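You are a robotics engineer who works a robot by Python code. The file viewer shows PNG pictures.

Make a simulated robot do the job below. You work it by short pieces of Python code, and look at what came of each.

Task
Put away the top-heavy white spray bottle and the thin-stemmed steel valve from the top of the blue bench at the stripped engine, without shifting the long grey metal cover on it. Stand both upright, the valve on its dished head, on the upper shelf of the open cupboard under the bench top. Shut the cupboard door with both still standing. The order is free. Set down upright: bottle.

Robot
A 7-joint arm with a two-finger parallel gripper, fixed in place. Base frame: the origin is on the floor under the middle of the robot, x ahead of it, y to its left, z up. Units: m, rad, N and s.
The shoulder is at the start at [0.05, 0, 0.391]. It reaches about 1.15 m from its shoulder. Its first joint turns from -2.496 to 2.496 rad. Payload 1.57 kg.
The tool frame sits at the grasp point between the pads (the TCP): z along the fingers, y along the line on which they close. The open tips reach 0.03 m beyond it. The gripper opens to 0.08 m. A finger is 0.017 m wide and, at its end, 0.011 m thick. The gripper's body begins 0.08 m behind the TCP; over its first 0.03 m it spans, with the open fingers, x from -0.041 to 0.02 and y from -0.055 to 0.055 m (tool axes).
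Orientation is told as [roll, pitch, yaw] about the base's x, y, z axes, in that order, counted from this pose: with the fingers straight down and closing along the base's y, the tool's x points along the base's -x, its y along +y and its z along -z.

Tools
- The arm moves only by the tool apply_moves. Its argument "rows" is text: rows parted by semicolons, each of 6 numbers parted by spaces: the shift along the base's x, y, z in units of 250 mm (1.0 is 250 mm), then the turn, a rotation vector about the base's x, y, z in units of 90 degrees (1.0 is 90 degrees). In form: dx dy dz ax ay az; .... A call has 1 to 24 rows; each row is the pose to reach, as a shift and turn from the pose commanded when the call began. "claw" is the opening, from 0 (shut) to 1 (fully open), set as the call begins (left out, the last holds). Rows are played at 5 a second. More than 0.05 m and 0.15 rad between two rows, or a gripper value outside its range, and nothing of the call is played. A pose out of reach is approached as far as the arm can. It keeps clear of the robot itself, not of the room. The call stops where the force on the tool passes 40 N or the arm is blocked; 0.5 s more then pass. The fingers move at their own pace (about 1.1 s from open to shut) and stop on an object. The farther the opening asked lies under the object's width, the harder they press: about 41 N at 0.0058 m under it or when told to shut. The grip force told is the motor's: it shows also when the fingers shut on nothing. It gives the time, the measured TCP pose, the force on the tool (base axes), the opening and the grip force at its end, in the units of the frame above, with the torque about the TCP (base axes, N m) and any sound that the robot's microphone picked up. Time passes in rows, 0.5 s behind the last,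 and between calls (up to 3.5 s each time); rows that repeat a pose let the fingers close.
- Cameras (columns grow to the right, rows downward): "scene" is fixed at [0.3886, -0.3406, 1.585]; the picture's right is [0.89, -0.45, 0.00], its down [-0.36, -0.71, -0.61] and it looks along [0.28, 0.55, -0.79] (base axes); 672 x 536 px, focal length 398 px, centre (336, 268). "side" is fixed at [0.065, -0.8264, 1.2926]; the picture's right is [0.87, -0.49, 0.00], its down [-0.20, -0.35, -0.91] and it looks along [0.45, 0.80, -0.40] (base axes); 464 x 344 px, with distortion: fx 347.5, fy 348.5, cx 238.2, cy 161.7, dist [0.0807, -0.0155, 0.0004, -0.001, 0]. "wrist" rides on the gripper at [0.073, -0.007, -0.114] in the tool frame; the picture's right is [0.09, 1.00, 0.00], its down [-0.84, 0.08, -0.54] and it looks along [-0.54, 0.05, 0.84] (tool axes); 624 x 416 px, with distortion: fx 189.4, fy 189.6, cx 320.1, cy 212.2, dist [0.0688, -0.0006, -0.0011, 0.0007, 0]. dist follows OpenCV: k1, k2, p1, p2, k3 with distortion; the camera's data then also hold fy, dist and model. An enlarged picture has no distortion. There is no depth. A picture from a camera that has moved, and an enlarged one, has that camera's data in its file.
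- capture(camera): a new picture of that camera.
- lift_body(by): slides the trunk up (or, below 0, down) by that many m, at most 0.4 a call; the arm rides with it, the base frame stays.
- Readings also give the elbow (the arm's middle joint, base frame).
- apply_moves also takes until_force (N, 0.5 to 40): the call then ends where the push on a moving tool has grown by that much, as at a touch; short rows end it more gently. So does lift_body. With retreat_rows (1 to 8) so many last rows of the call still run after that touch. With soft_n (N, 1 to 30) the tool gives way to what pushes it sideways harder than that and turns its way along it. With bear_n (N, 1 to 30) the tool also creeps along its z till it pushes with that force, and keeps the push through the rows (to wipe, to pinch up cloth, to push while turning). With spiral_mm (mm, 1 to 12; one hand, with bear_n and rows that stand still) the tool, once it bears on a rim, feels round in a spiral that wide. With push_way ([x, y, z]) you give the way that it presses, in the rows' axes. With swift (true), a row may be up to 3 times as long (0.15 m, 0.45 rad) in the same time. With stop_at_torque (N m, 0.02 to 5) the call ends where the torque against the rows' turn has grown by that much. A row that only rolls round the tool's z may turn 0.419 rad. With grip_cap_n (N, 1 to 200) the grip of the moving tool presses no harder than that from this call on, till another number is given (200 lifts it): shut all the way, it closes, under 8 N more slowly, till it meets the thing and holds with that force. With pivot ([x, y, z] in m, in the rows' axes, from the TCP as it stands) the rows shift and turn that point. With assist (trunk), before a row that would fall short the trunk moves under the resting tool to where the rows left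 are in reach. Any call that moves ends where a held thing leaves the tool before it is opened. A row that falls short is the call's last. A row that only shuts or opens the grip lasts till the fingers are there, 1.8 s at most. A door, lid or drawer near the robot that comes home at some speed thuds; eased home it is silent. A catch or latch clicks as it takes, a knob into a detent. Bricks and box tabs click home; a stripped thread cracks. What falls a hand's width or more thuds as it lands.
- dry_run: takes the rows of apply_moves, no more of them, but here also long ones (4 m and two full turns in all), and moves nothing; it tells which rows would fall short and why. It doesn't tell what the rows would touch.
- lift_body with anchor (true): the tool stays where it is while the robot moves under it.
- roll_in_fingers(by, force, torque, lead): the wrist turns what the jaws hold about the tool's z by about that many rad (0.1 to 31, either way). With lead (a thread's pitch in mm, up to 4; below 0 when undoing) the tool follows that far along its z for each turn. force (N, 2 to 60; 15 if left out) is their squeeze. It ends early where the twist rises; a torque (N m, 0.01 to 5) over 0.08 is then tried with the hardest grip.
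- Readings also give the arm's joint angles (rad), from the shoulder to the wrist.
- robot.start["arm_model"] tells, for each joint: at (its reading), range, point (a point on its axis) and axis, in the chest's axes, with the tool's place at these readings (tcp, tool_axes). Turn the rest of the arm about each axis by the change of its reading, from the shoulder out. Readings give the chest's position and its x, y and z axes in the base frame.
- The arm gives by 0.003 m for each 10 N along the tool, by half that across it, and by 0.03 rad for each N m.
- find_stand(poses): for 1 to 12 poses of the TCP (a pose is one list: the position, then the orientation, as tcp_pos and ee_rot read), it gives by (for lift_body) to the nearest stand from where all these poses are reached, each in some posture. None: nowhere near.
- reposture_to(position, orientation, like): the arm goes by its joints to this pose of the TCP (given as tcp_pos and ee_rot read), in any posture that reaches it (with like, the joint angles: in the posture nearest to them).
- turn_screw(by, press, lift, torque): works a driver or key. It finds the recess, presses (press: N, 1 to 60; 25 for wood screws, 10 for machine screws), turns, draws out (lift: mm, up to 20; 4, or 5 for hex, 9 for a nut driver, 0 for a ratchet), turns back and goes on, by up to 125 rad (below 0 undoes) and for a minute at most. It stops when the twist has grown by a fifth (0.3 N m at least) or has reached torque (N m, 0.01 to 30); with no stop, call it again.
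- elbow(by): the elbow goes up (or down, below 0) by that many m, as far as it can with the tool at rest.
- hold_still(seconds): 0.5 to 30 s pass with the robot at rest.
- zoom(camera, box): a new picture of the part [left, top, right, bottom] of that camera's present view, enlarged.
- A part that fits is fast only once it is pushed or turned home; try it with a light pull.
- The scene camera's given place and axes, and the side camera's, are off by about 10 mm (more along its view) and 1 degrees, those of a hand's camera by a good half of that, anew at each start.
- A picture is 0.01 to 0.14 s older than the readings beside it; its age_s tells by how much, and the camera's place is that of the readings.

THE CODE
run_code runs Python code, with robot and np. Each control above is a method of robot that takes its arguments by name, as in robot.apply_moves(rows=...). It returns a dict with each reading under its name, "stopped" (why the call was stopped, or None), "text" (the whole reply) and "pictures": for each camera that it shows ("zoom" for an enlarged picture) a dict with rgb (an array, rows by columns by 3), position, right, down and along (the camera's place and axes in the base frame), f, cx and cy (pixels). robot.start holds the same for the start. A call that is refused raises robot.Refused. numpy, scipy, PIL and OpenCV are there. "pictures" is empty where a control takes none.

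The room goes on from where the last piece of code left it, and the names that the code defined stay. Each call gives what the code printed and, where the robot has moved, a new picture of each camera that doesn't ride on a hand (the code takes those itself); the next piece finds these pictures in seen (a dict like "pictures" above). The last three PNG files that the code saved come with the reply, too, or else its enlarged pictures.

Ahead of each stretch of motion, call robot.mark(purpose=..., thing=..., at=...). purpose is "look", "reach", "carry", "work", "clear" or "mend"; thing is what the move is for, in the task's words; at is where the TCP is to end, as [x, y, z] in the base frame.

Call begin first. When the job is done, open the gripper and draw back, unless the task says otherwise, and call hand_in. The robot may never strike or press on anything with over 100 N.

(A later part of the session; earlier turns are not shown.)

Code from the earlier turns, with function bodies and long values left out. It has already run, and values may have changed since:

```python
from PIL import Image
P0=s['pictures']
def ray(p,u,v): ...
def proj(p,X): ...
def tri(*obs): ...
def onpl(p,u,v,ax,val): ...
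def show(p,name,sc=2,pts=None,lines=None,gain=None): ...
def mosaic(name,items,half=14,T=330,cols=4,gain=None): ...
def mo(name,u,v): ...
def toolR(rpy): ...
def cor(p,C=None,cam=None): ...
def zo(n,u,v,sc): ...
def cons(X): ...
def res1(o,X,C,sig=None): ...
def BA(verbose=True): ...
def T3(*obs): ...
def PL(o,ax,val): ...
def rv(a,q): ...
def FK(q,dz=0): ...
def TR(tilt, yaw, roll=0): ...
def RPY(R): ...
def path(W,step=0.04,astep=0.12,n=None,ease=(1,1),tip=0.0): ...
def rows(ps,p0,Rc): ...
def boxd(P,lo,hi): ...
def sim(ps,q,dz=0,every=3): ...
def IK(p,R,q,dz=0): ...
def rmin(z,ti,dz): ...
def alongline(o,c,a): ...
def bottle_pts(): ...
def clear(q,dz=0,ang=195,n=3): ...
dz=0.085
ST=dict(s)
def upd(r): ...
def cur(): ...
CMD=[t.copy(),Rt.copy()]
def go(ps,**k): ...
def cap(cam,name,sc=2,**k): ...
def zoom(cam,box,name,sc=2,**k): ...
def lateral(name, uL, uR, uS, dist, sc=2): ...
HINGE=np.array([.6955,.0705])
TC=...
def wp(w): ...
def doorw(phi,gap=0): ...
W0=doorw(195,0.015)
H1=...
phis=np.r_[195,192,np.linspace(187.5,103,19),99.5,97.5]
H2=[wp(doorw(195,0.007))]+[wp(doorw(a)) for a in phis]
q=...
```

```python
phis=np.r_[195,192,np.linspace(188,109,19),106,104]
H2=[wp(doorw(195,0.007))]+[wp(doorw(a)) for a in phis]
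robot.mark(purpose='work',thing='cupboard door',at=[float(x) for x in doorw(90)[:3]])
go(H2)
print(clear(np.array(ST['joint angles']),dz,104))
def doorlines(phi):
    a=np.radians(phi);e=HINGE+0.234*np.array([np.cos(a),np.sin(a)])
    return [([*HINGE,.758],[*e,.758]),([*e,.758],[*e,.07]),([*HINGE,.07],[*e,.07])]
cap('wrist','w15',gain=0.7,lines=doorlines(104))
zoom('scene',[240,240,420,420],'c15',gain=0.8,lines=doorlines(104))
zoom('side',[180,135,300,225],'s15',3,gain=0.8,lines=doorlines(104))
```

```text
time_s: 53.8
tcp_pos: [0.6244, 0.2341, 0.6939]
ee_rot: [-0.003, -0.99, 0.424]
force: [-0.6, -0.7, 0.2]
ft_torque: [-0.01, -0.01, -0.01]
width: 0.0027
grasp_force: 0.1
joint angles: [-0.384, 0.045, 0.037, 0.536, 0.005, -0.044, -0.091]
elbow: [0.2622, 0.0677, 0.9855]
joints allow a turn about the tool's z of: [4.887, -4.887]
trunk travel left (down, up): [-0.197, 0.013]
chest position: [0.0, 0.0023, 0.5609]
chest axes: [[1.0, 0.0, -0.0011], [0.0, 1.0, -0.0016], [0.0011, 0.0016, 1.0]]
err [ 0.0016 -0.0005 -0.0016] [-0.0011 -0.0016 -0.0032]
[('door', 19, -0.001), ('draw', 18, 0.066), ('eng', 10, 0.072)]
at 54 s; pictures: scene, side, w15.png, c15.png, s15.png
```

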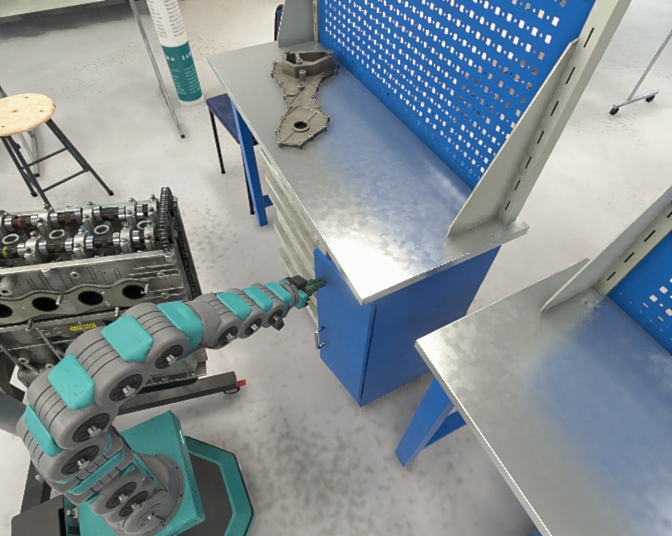

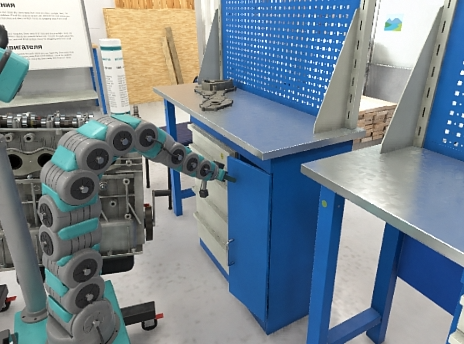

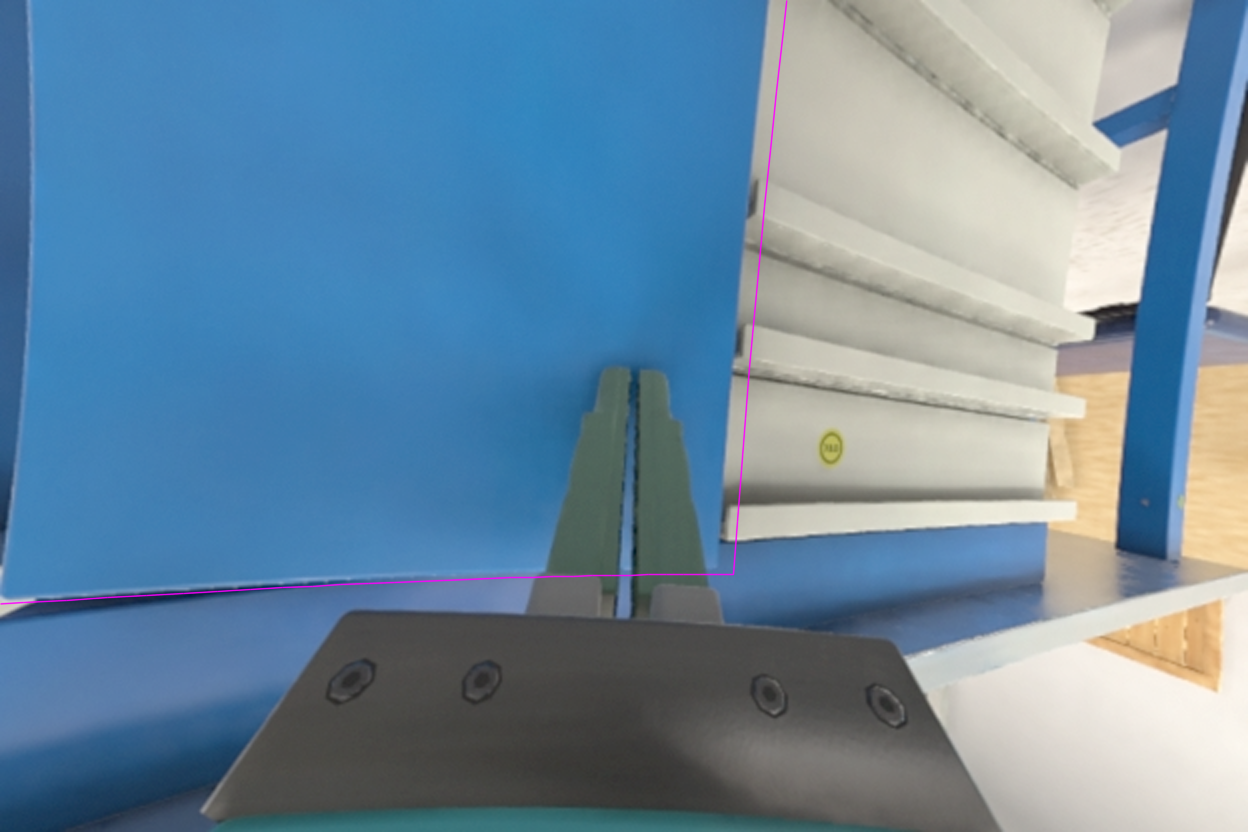

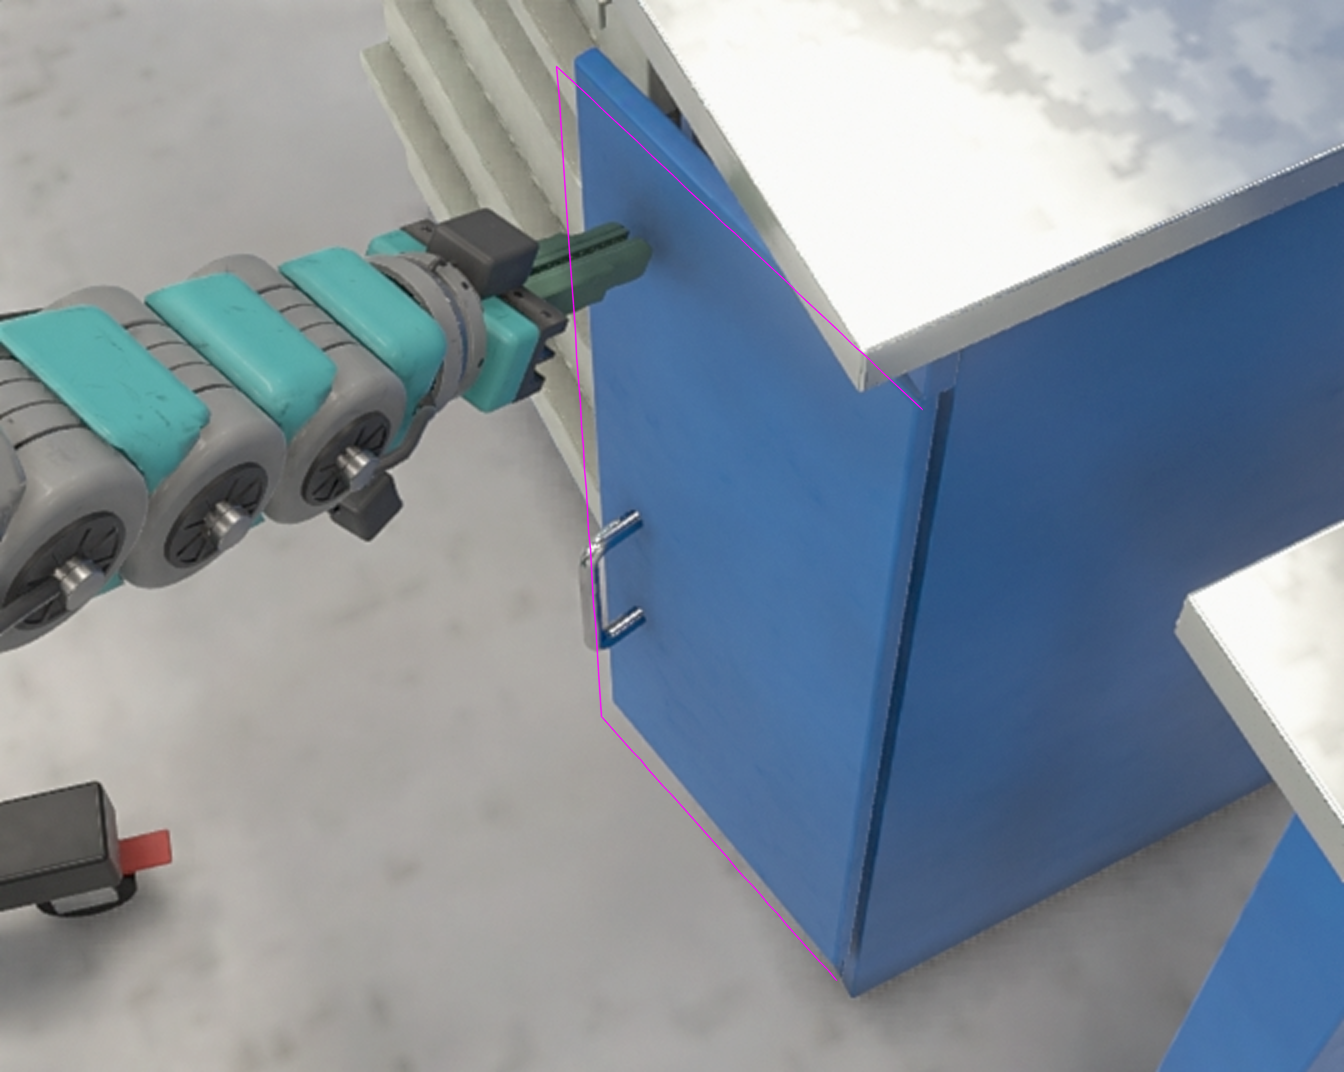

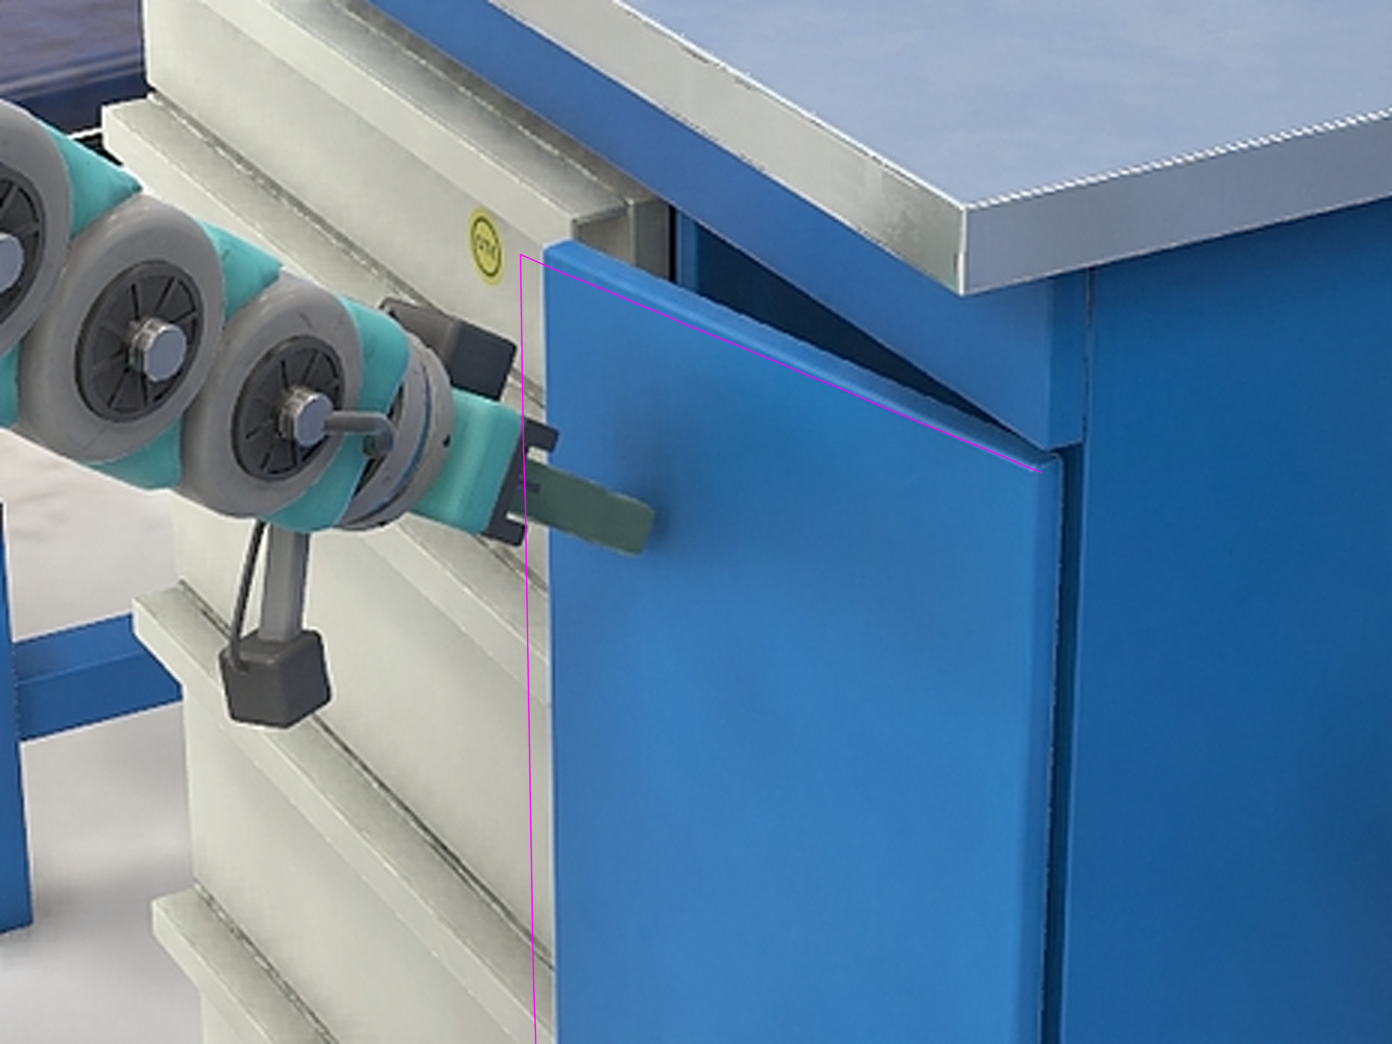

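```python
H3=[wp(doorw(a)) for a in [102.5,101,99.5,98,96.5,95,94,93,92.2,91.5,90.9,90.3,89.7,89.1,88.5,87.9]]
go(H3,until_force=6)
cap('wrist','w16',gain=0.7)
zoom('scene',[260,240,440,420],'c16',gain=0.8)
zoom('side',[190,135,310,225],'s16',3,gain=0.8)
```

```text
time_s: 56.9
tcp_pos: [0.6613, 0.241, 0.6879]
ee_rot: [0.0, -1.077, 0.402]
force: [-0.8, 0.4, 0.8]
ft_torque: [0.03, -0.01, 0.0]
width: 0.0026
grasp_force: 0.0
joint angles: [-0.375, 0.075, 0.044, 0.529, -0.002, -0.093, -0.094]
elbow: [0.2921, 0.0775, 0.9715]
joints allow a turn about the tool's z of: [4.712, -4.712]
trunk travel left (down, up): [-0.196, 0.014]
chest position: [0.0, 0.0023, 0.5609]
chest axes: [[1.0, 0.0, -0.0011], [0.0, 1.0, -0.0017], [0.0011, 0.0017, 1.0]]
heard: click
stopped in row 13: the force on the tool changed by as much as was asked; the commanded pose now lies on the row's line, as far along as the tool got
STOPPED stopped in row 13: the force on the tool changed by as much as was asked; the commanded pose now lies on the row's line, as far along as the tool got
err [-0.009   0.0007 -0.0012] [-0.002   0.0047  0.0006]
at 57 s; pictures: scene, side, w16.png, c16.png, s16.png
```

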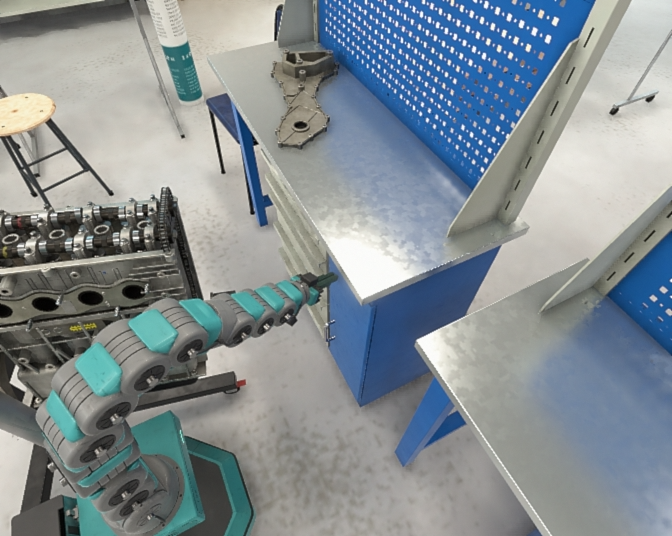

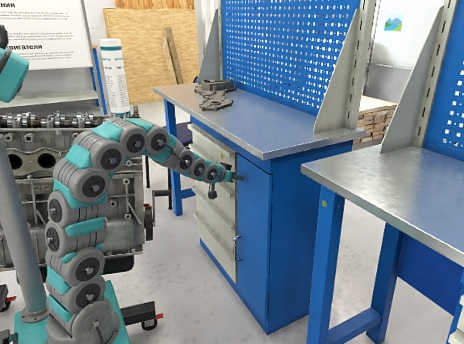

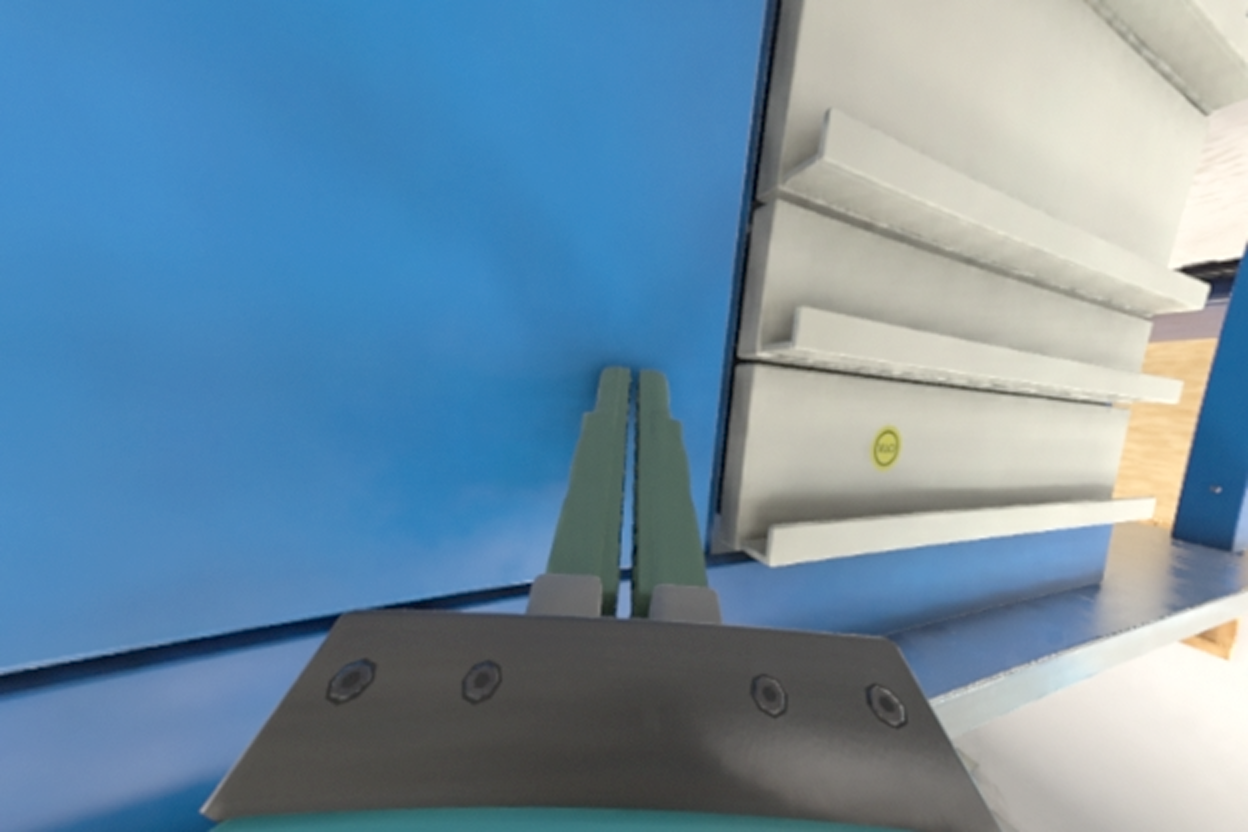

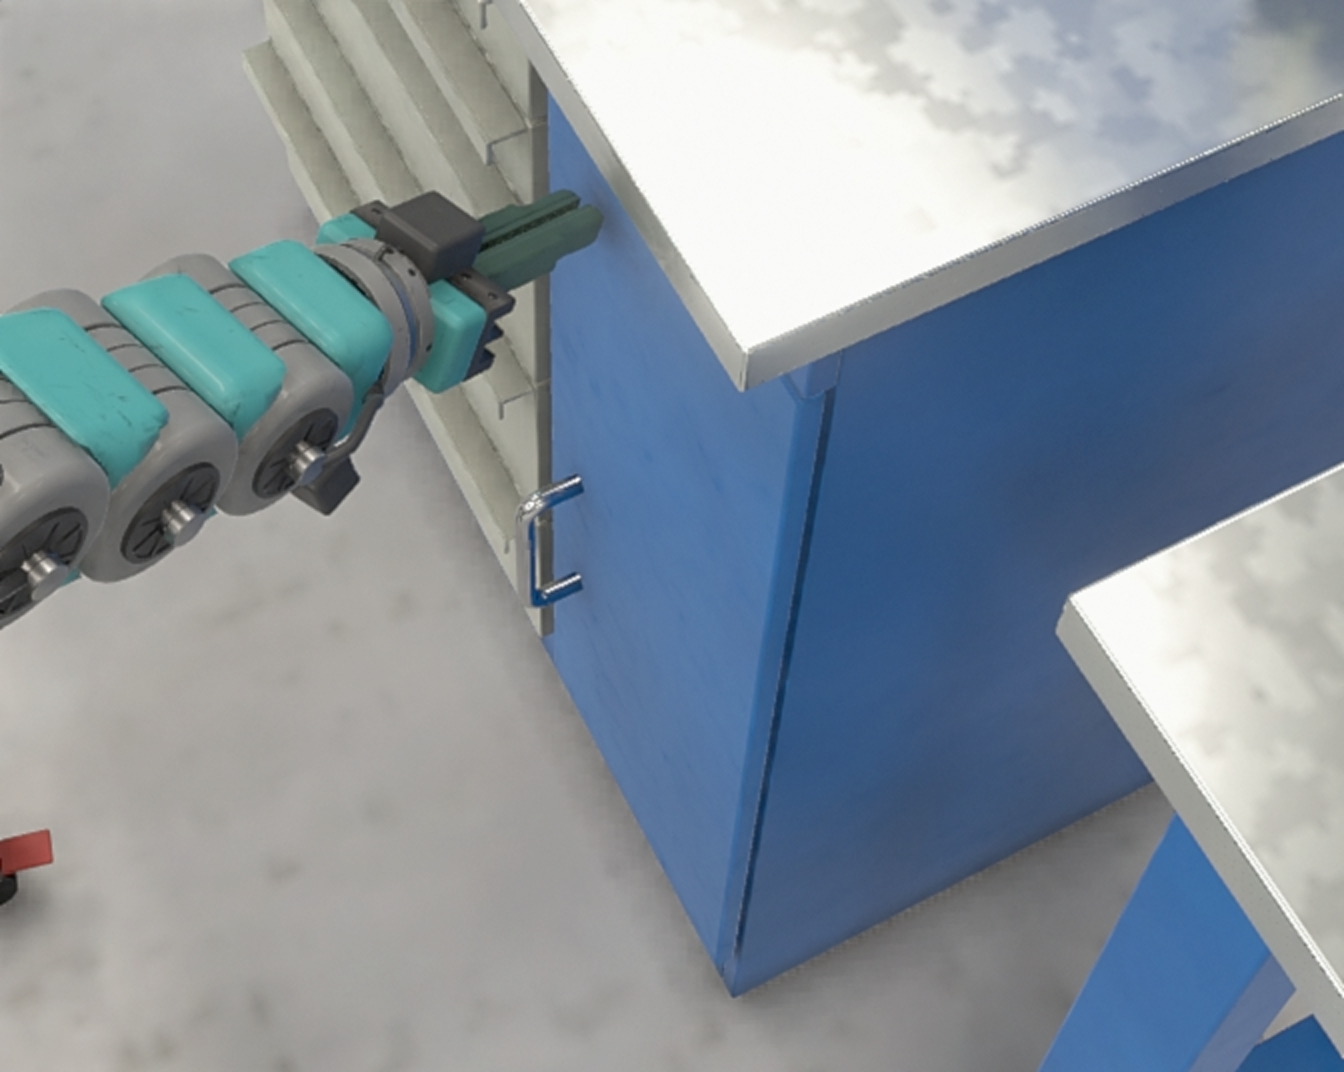

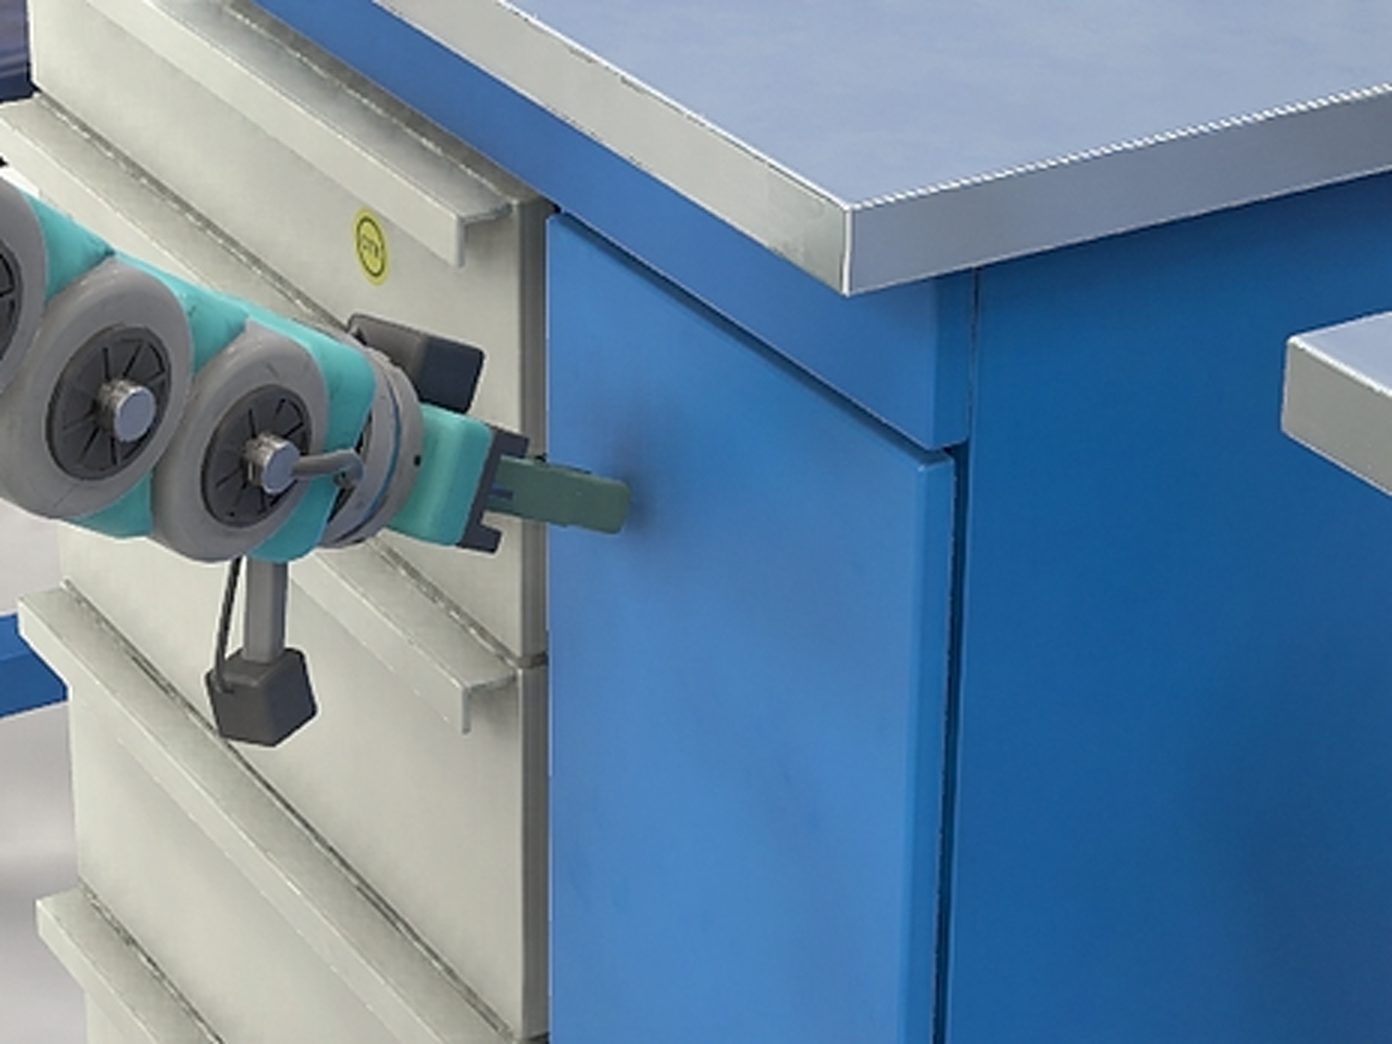

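```python
HW=0.045
p=CMD[0]
K=path([[*p,28,23],[.60,.205,.725,38,20],[.52,.15,.77,55,16]],step=0.045)
sim(K,np.array(ST['joint angles']),dz,every=2)
d=robot.dry_run(rows=rows(K,*CMD));assert 'every row' in d['text'],d
robot.mark(purpose='clear',thing='cupboard door',at=[.52,.15,.77])
go(K,claw=1)
cap('wrist','w17',gain=0.8)
zoom('side',[190,135,310,225],'s17',3,gain=0.8)
a=robot.capture(camera='scene')['pictures']['scene']['rgb']
Image.fromarray(np.hstack([P0['scene']['rgb'][35:165,255:355],a[35:165,255:355]])).resize((1000,650),Image.LANCZOS).save('cover.png')
```

```text
0 [0.651 0.235 0.694] [-0.37  0.06  0.03  0.53  0.02 -0.08 -0.08] 0.0 [0.28 0.08 0.98] [('draw', 18, 0.029), ('lw', 18, 0.049), ('rail', 19, 0.071)]
2 [0.601 0.205 0.725] [-0.36  0.01 -0.01  0.52  0.06  0.03 -0.04] 0.0 [0.22 0.07 1.01] [('eng', 11, 0.07), ('rail', 19, 0.072), ('door', 17, 0.08)]
4 [0.545 0.168 0.756] [-0.32 -0.03 -0.03  0.49  0.07  0.18 -0.01] 0.0 [0.17 0.05 1.04] [('door', 19, 0.067), ('eng', 11, 0.076), ('top', 19, 0.11)]
6 [0.52 0.15 0.77] [-0.29 -0.04 -0.03  0.47  0.07  0.25 -0.01] 0.0 [0.16 0.05 1.05] [('door', 19, 0.055), ('eng', 11, 0.083), ('top', 19, 0.122)]
time_s: 58.8
tcp_pos: [0.519, 0.1497, 0.7716]
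ee_rot: [0.003, -0.62, 0.276]
force: [-0.4, -0.5, 0.7]
ft_torque: [-0.01, -0.02, 0.03]
width: 0.0798
grasp_force: 0.0
joint angles: [-0.29, -0.038, -0.031, 0.475, 0.073, 0.246, -0.012]
elbow: [0.1536, 0.0486, 1.053]
joints allow a turn about the tool's z of: [0.873, -3.665]
trunk travel left (down, up): [-0.196, 0.014]
chest position: [-0.0004, 0.0022, 0.5609]
chest axes: [[1.0, 0.0, -0.0004], [0.0, 1.0, -0.0014], [0.0004, 0.0014, 1.0]]
err [-0.001  -0.0003  0.0016] [ 0.0049 -0.0081 -0.0015]
at 59 s; pictures: scene, side, w17.png, s17.png, cover.png
```

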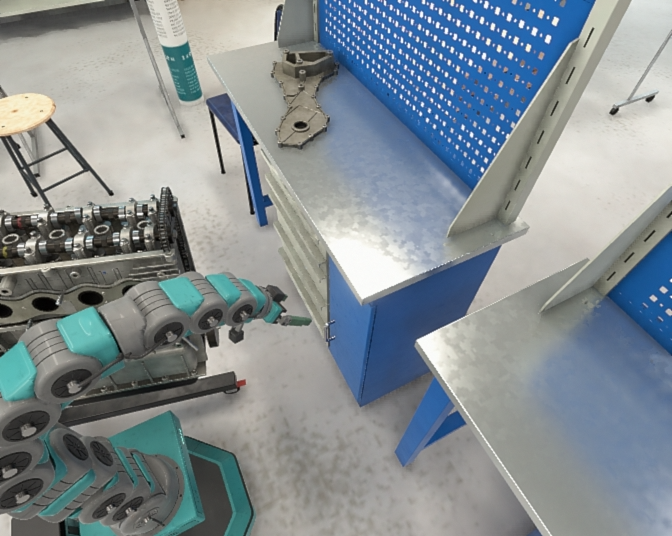

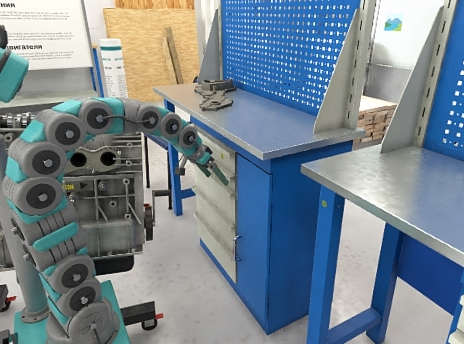

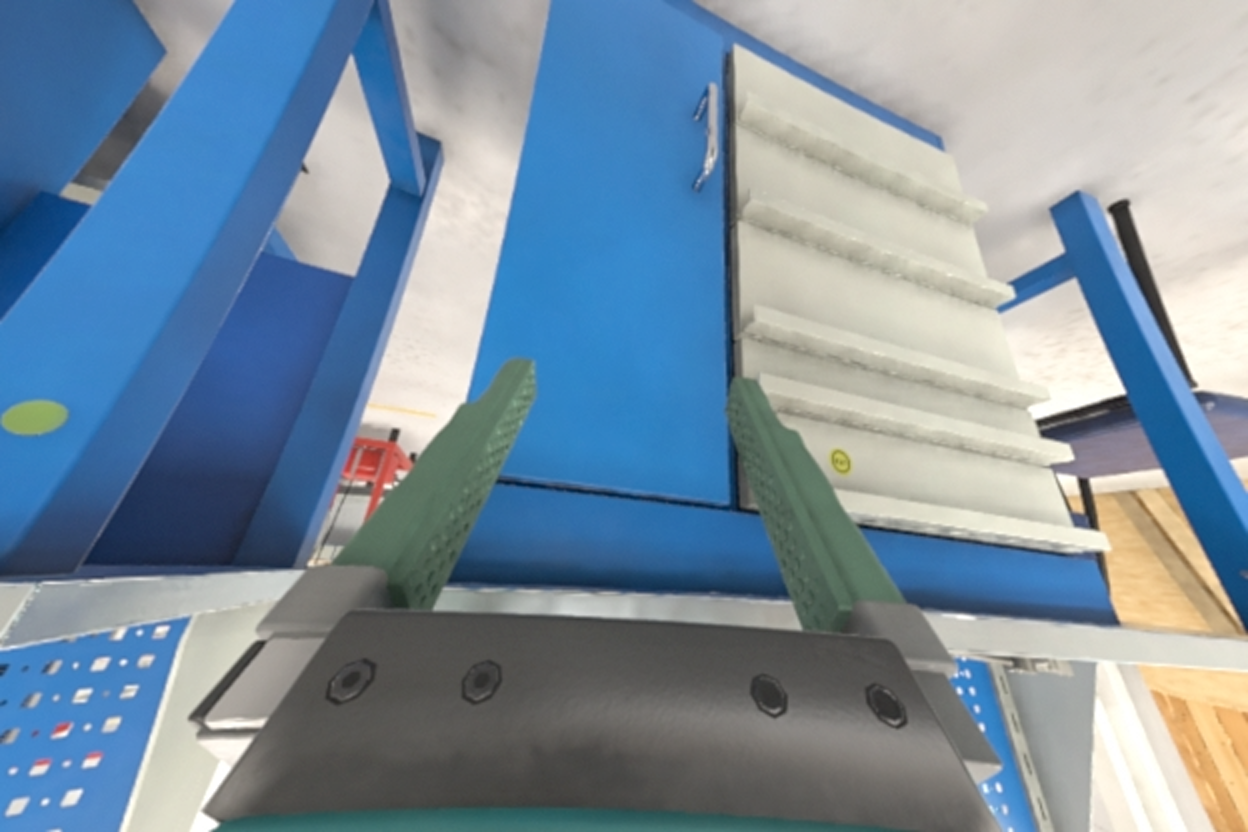

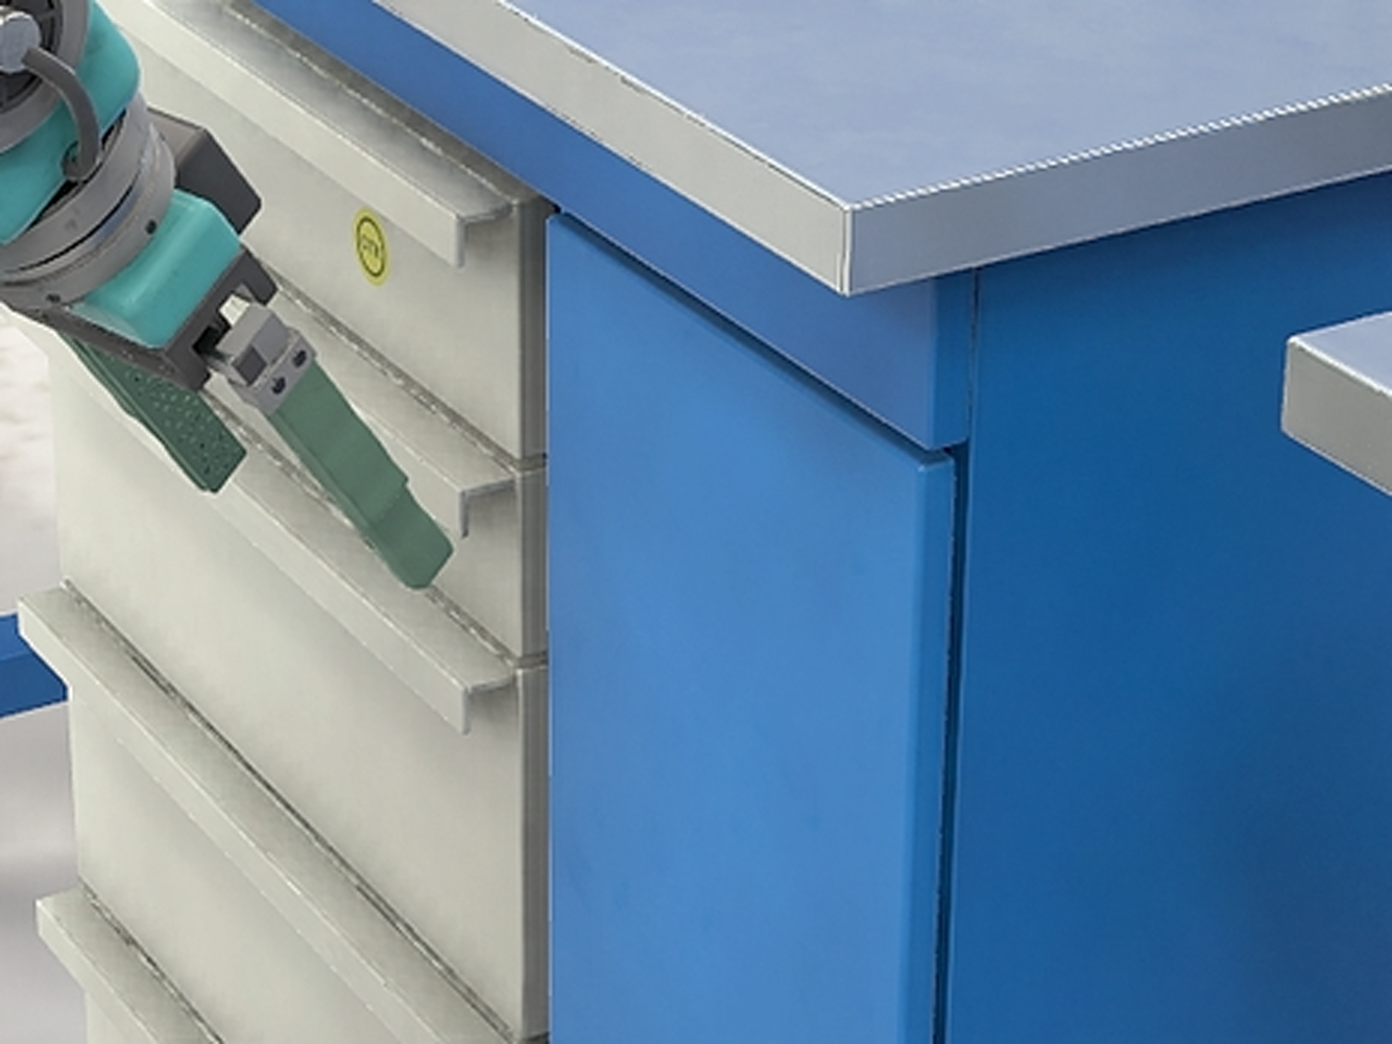

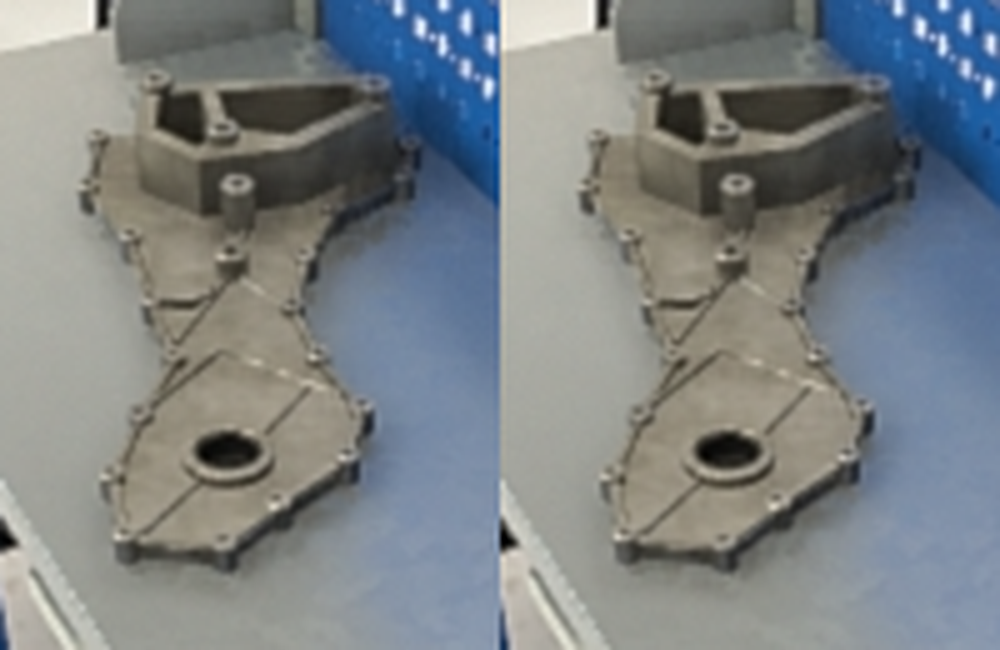

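Request:
hand_in()

```text
Handed in.
```

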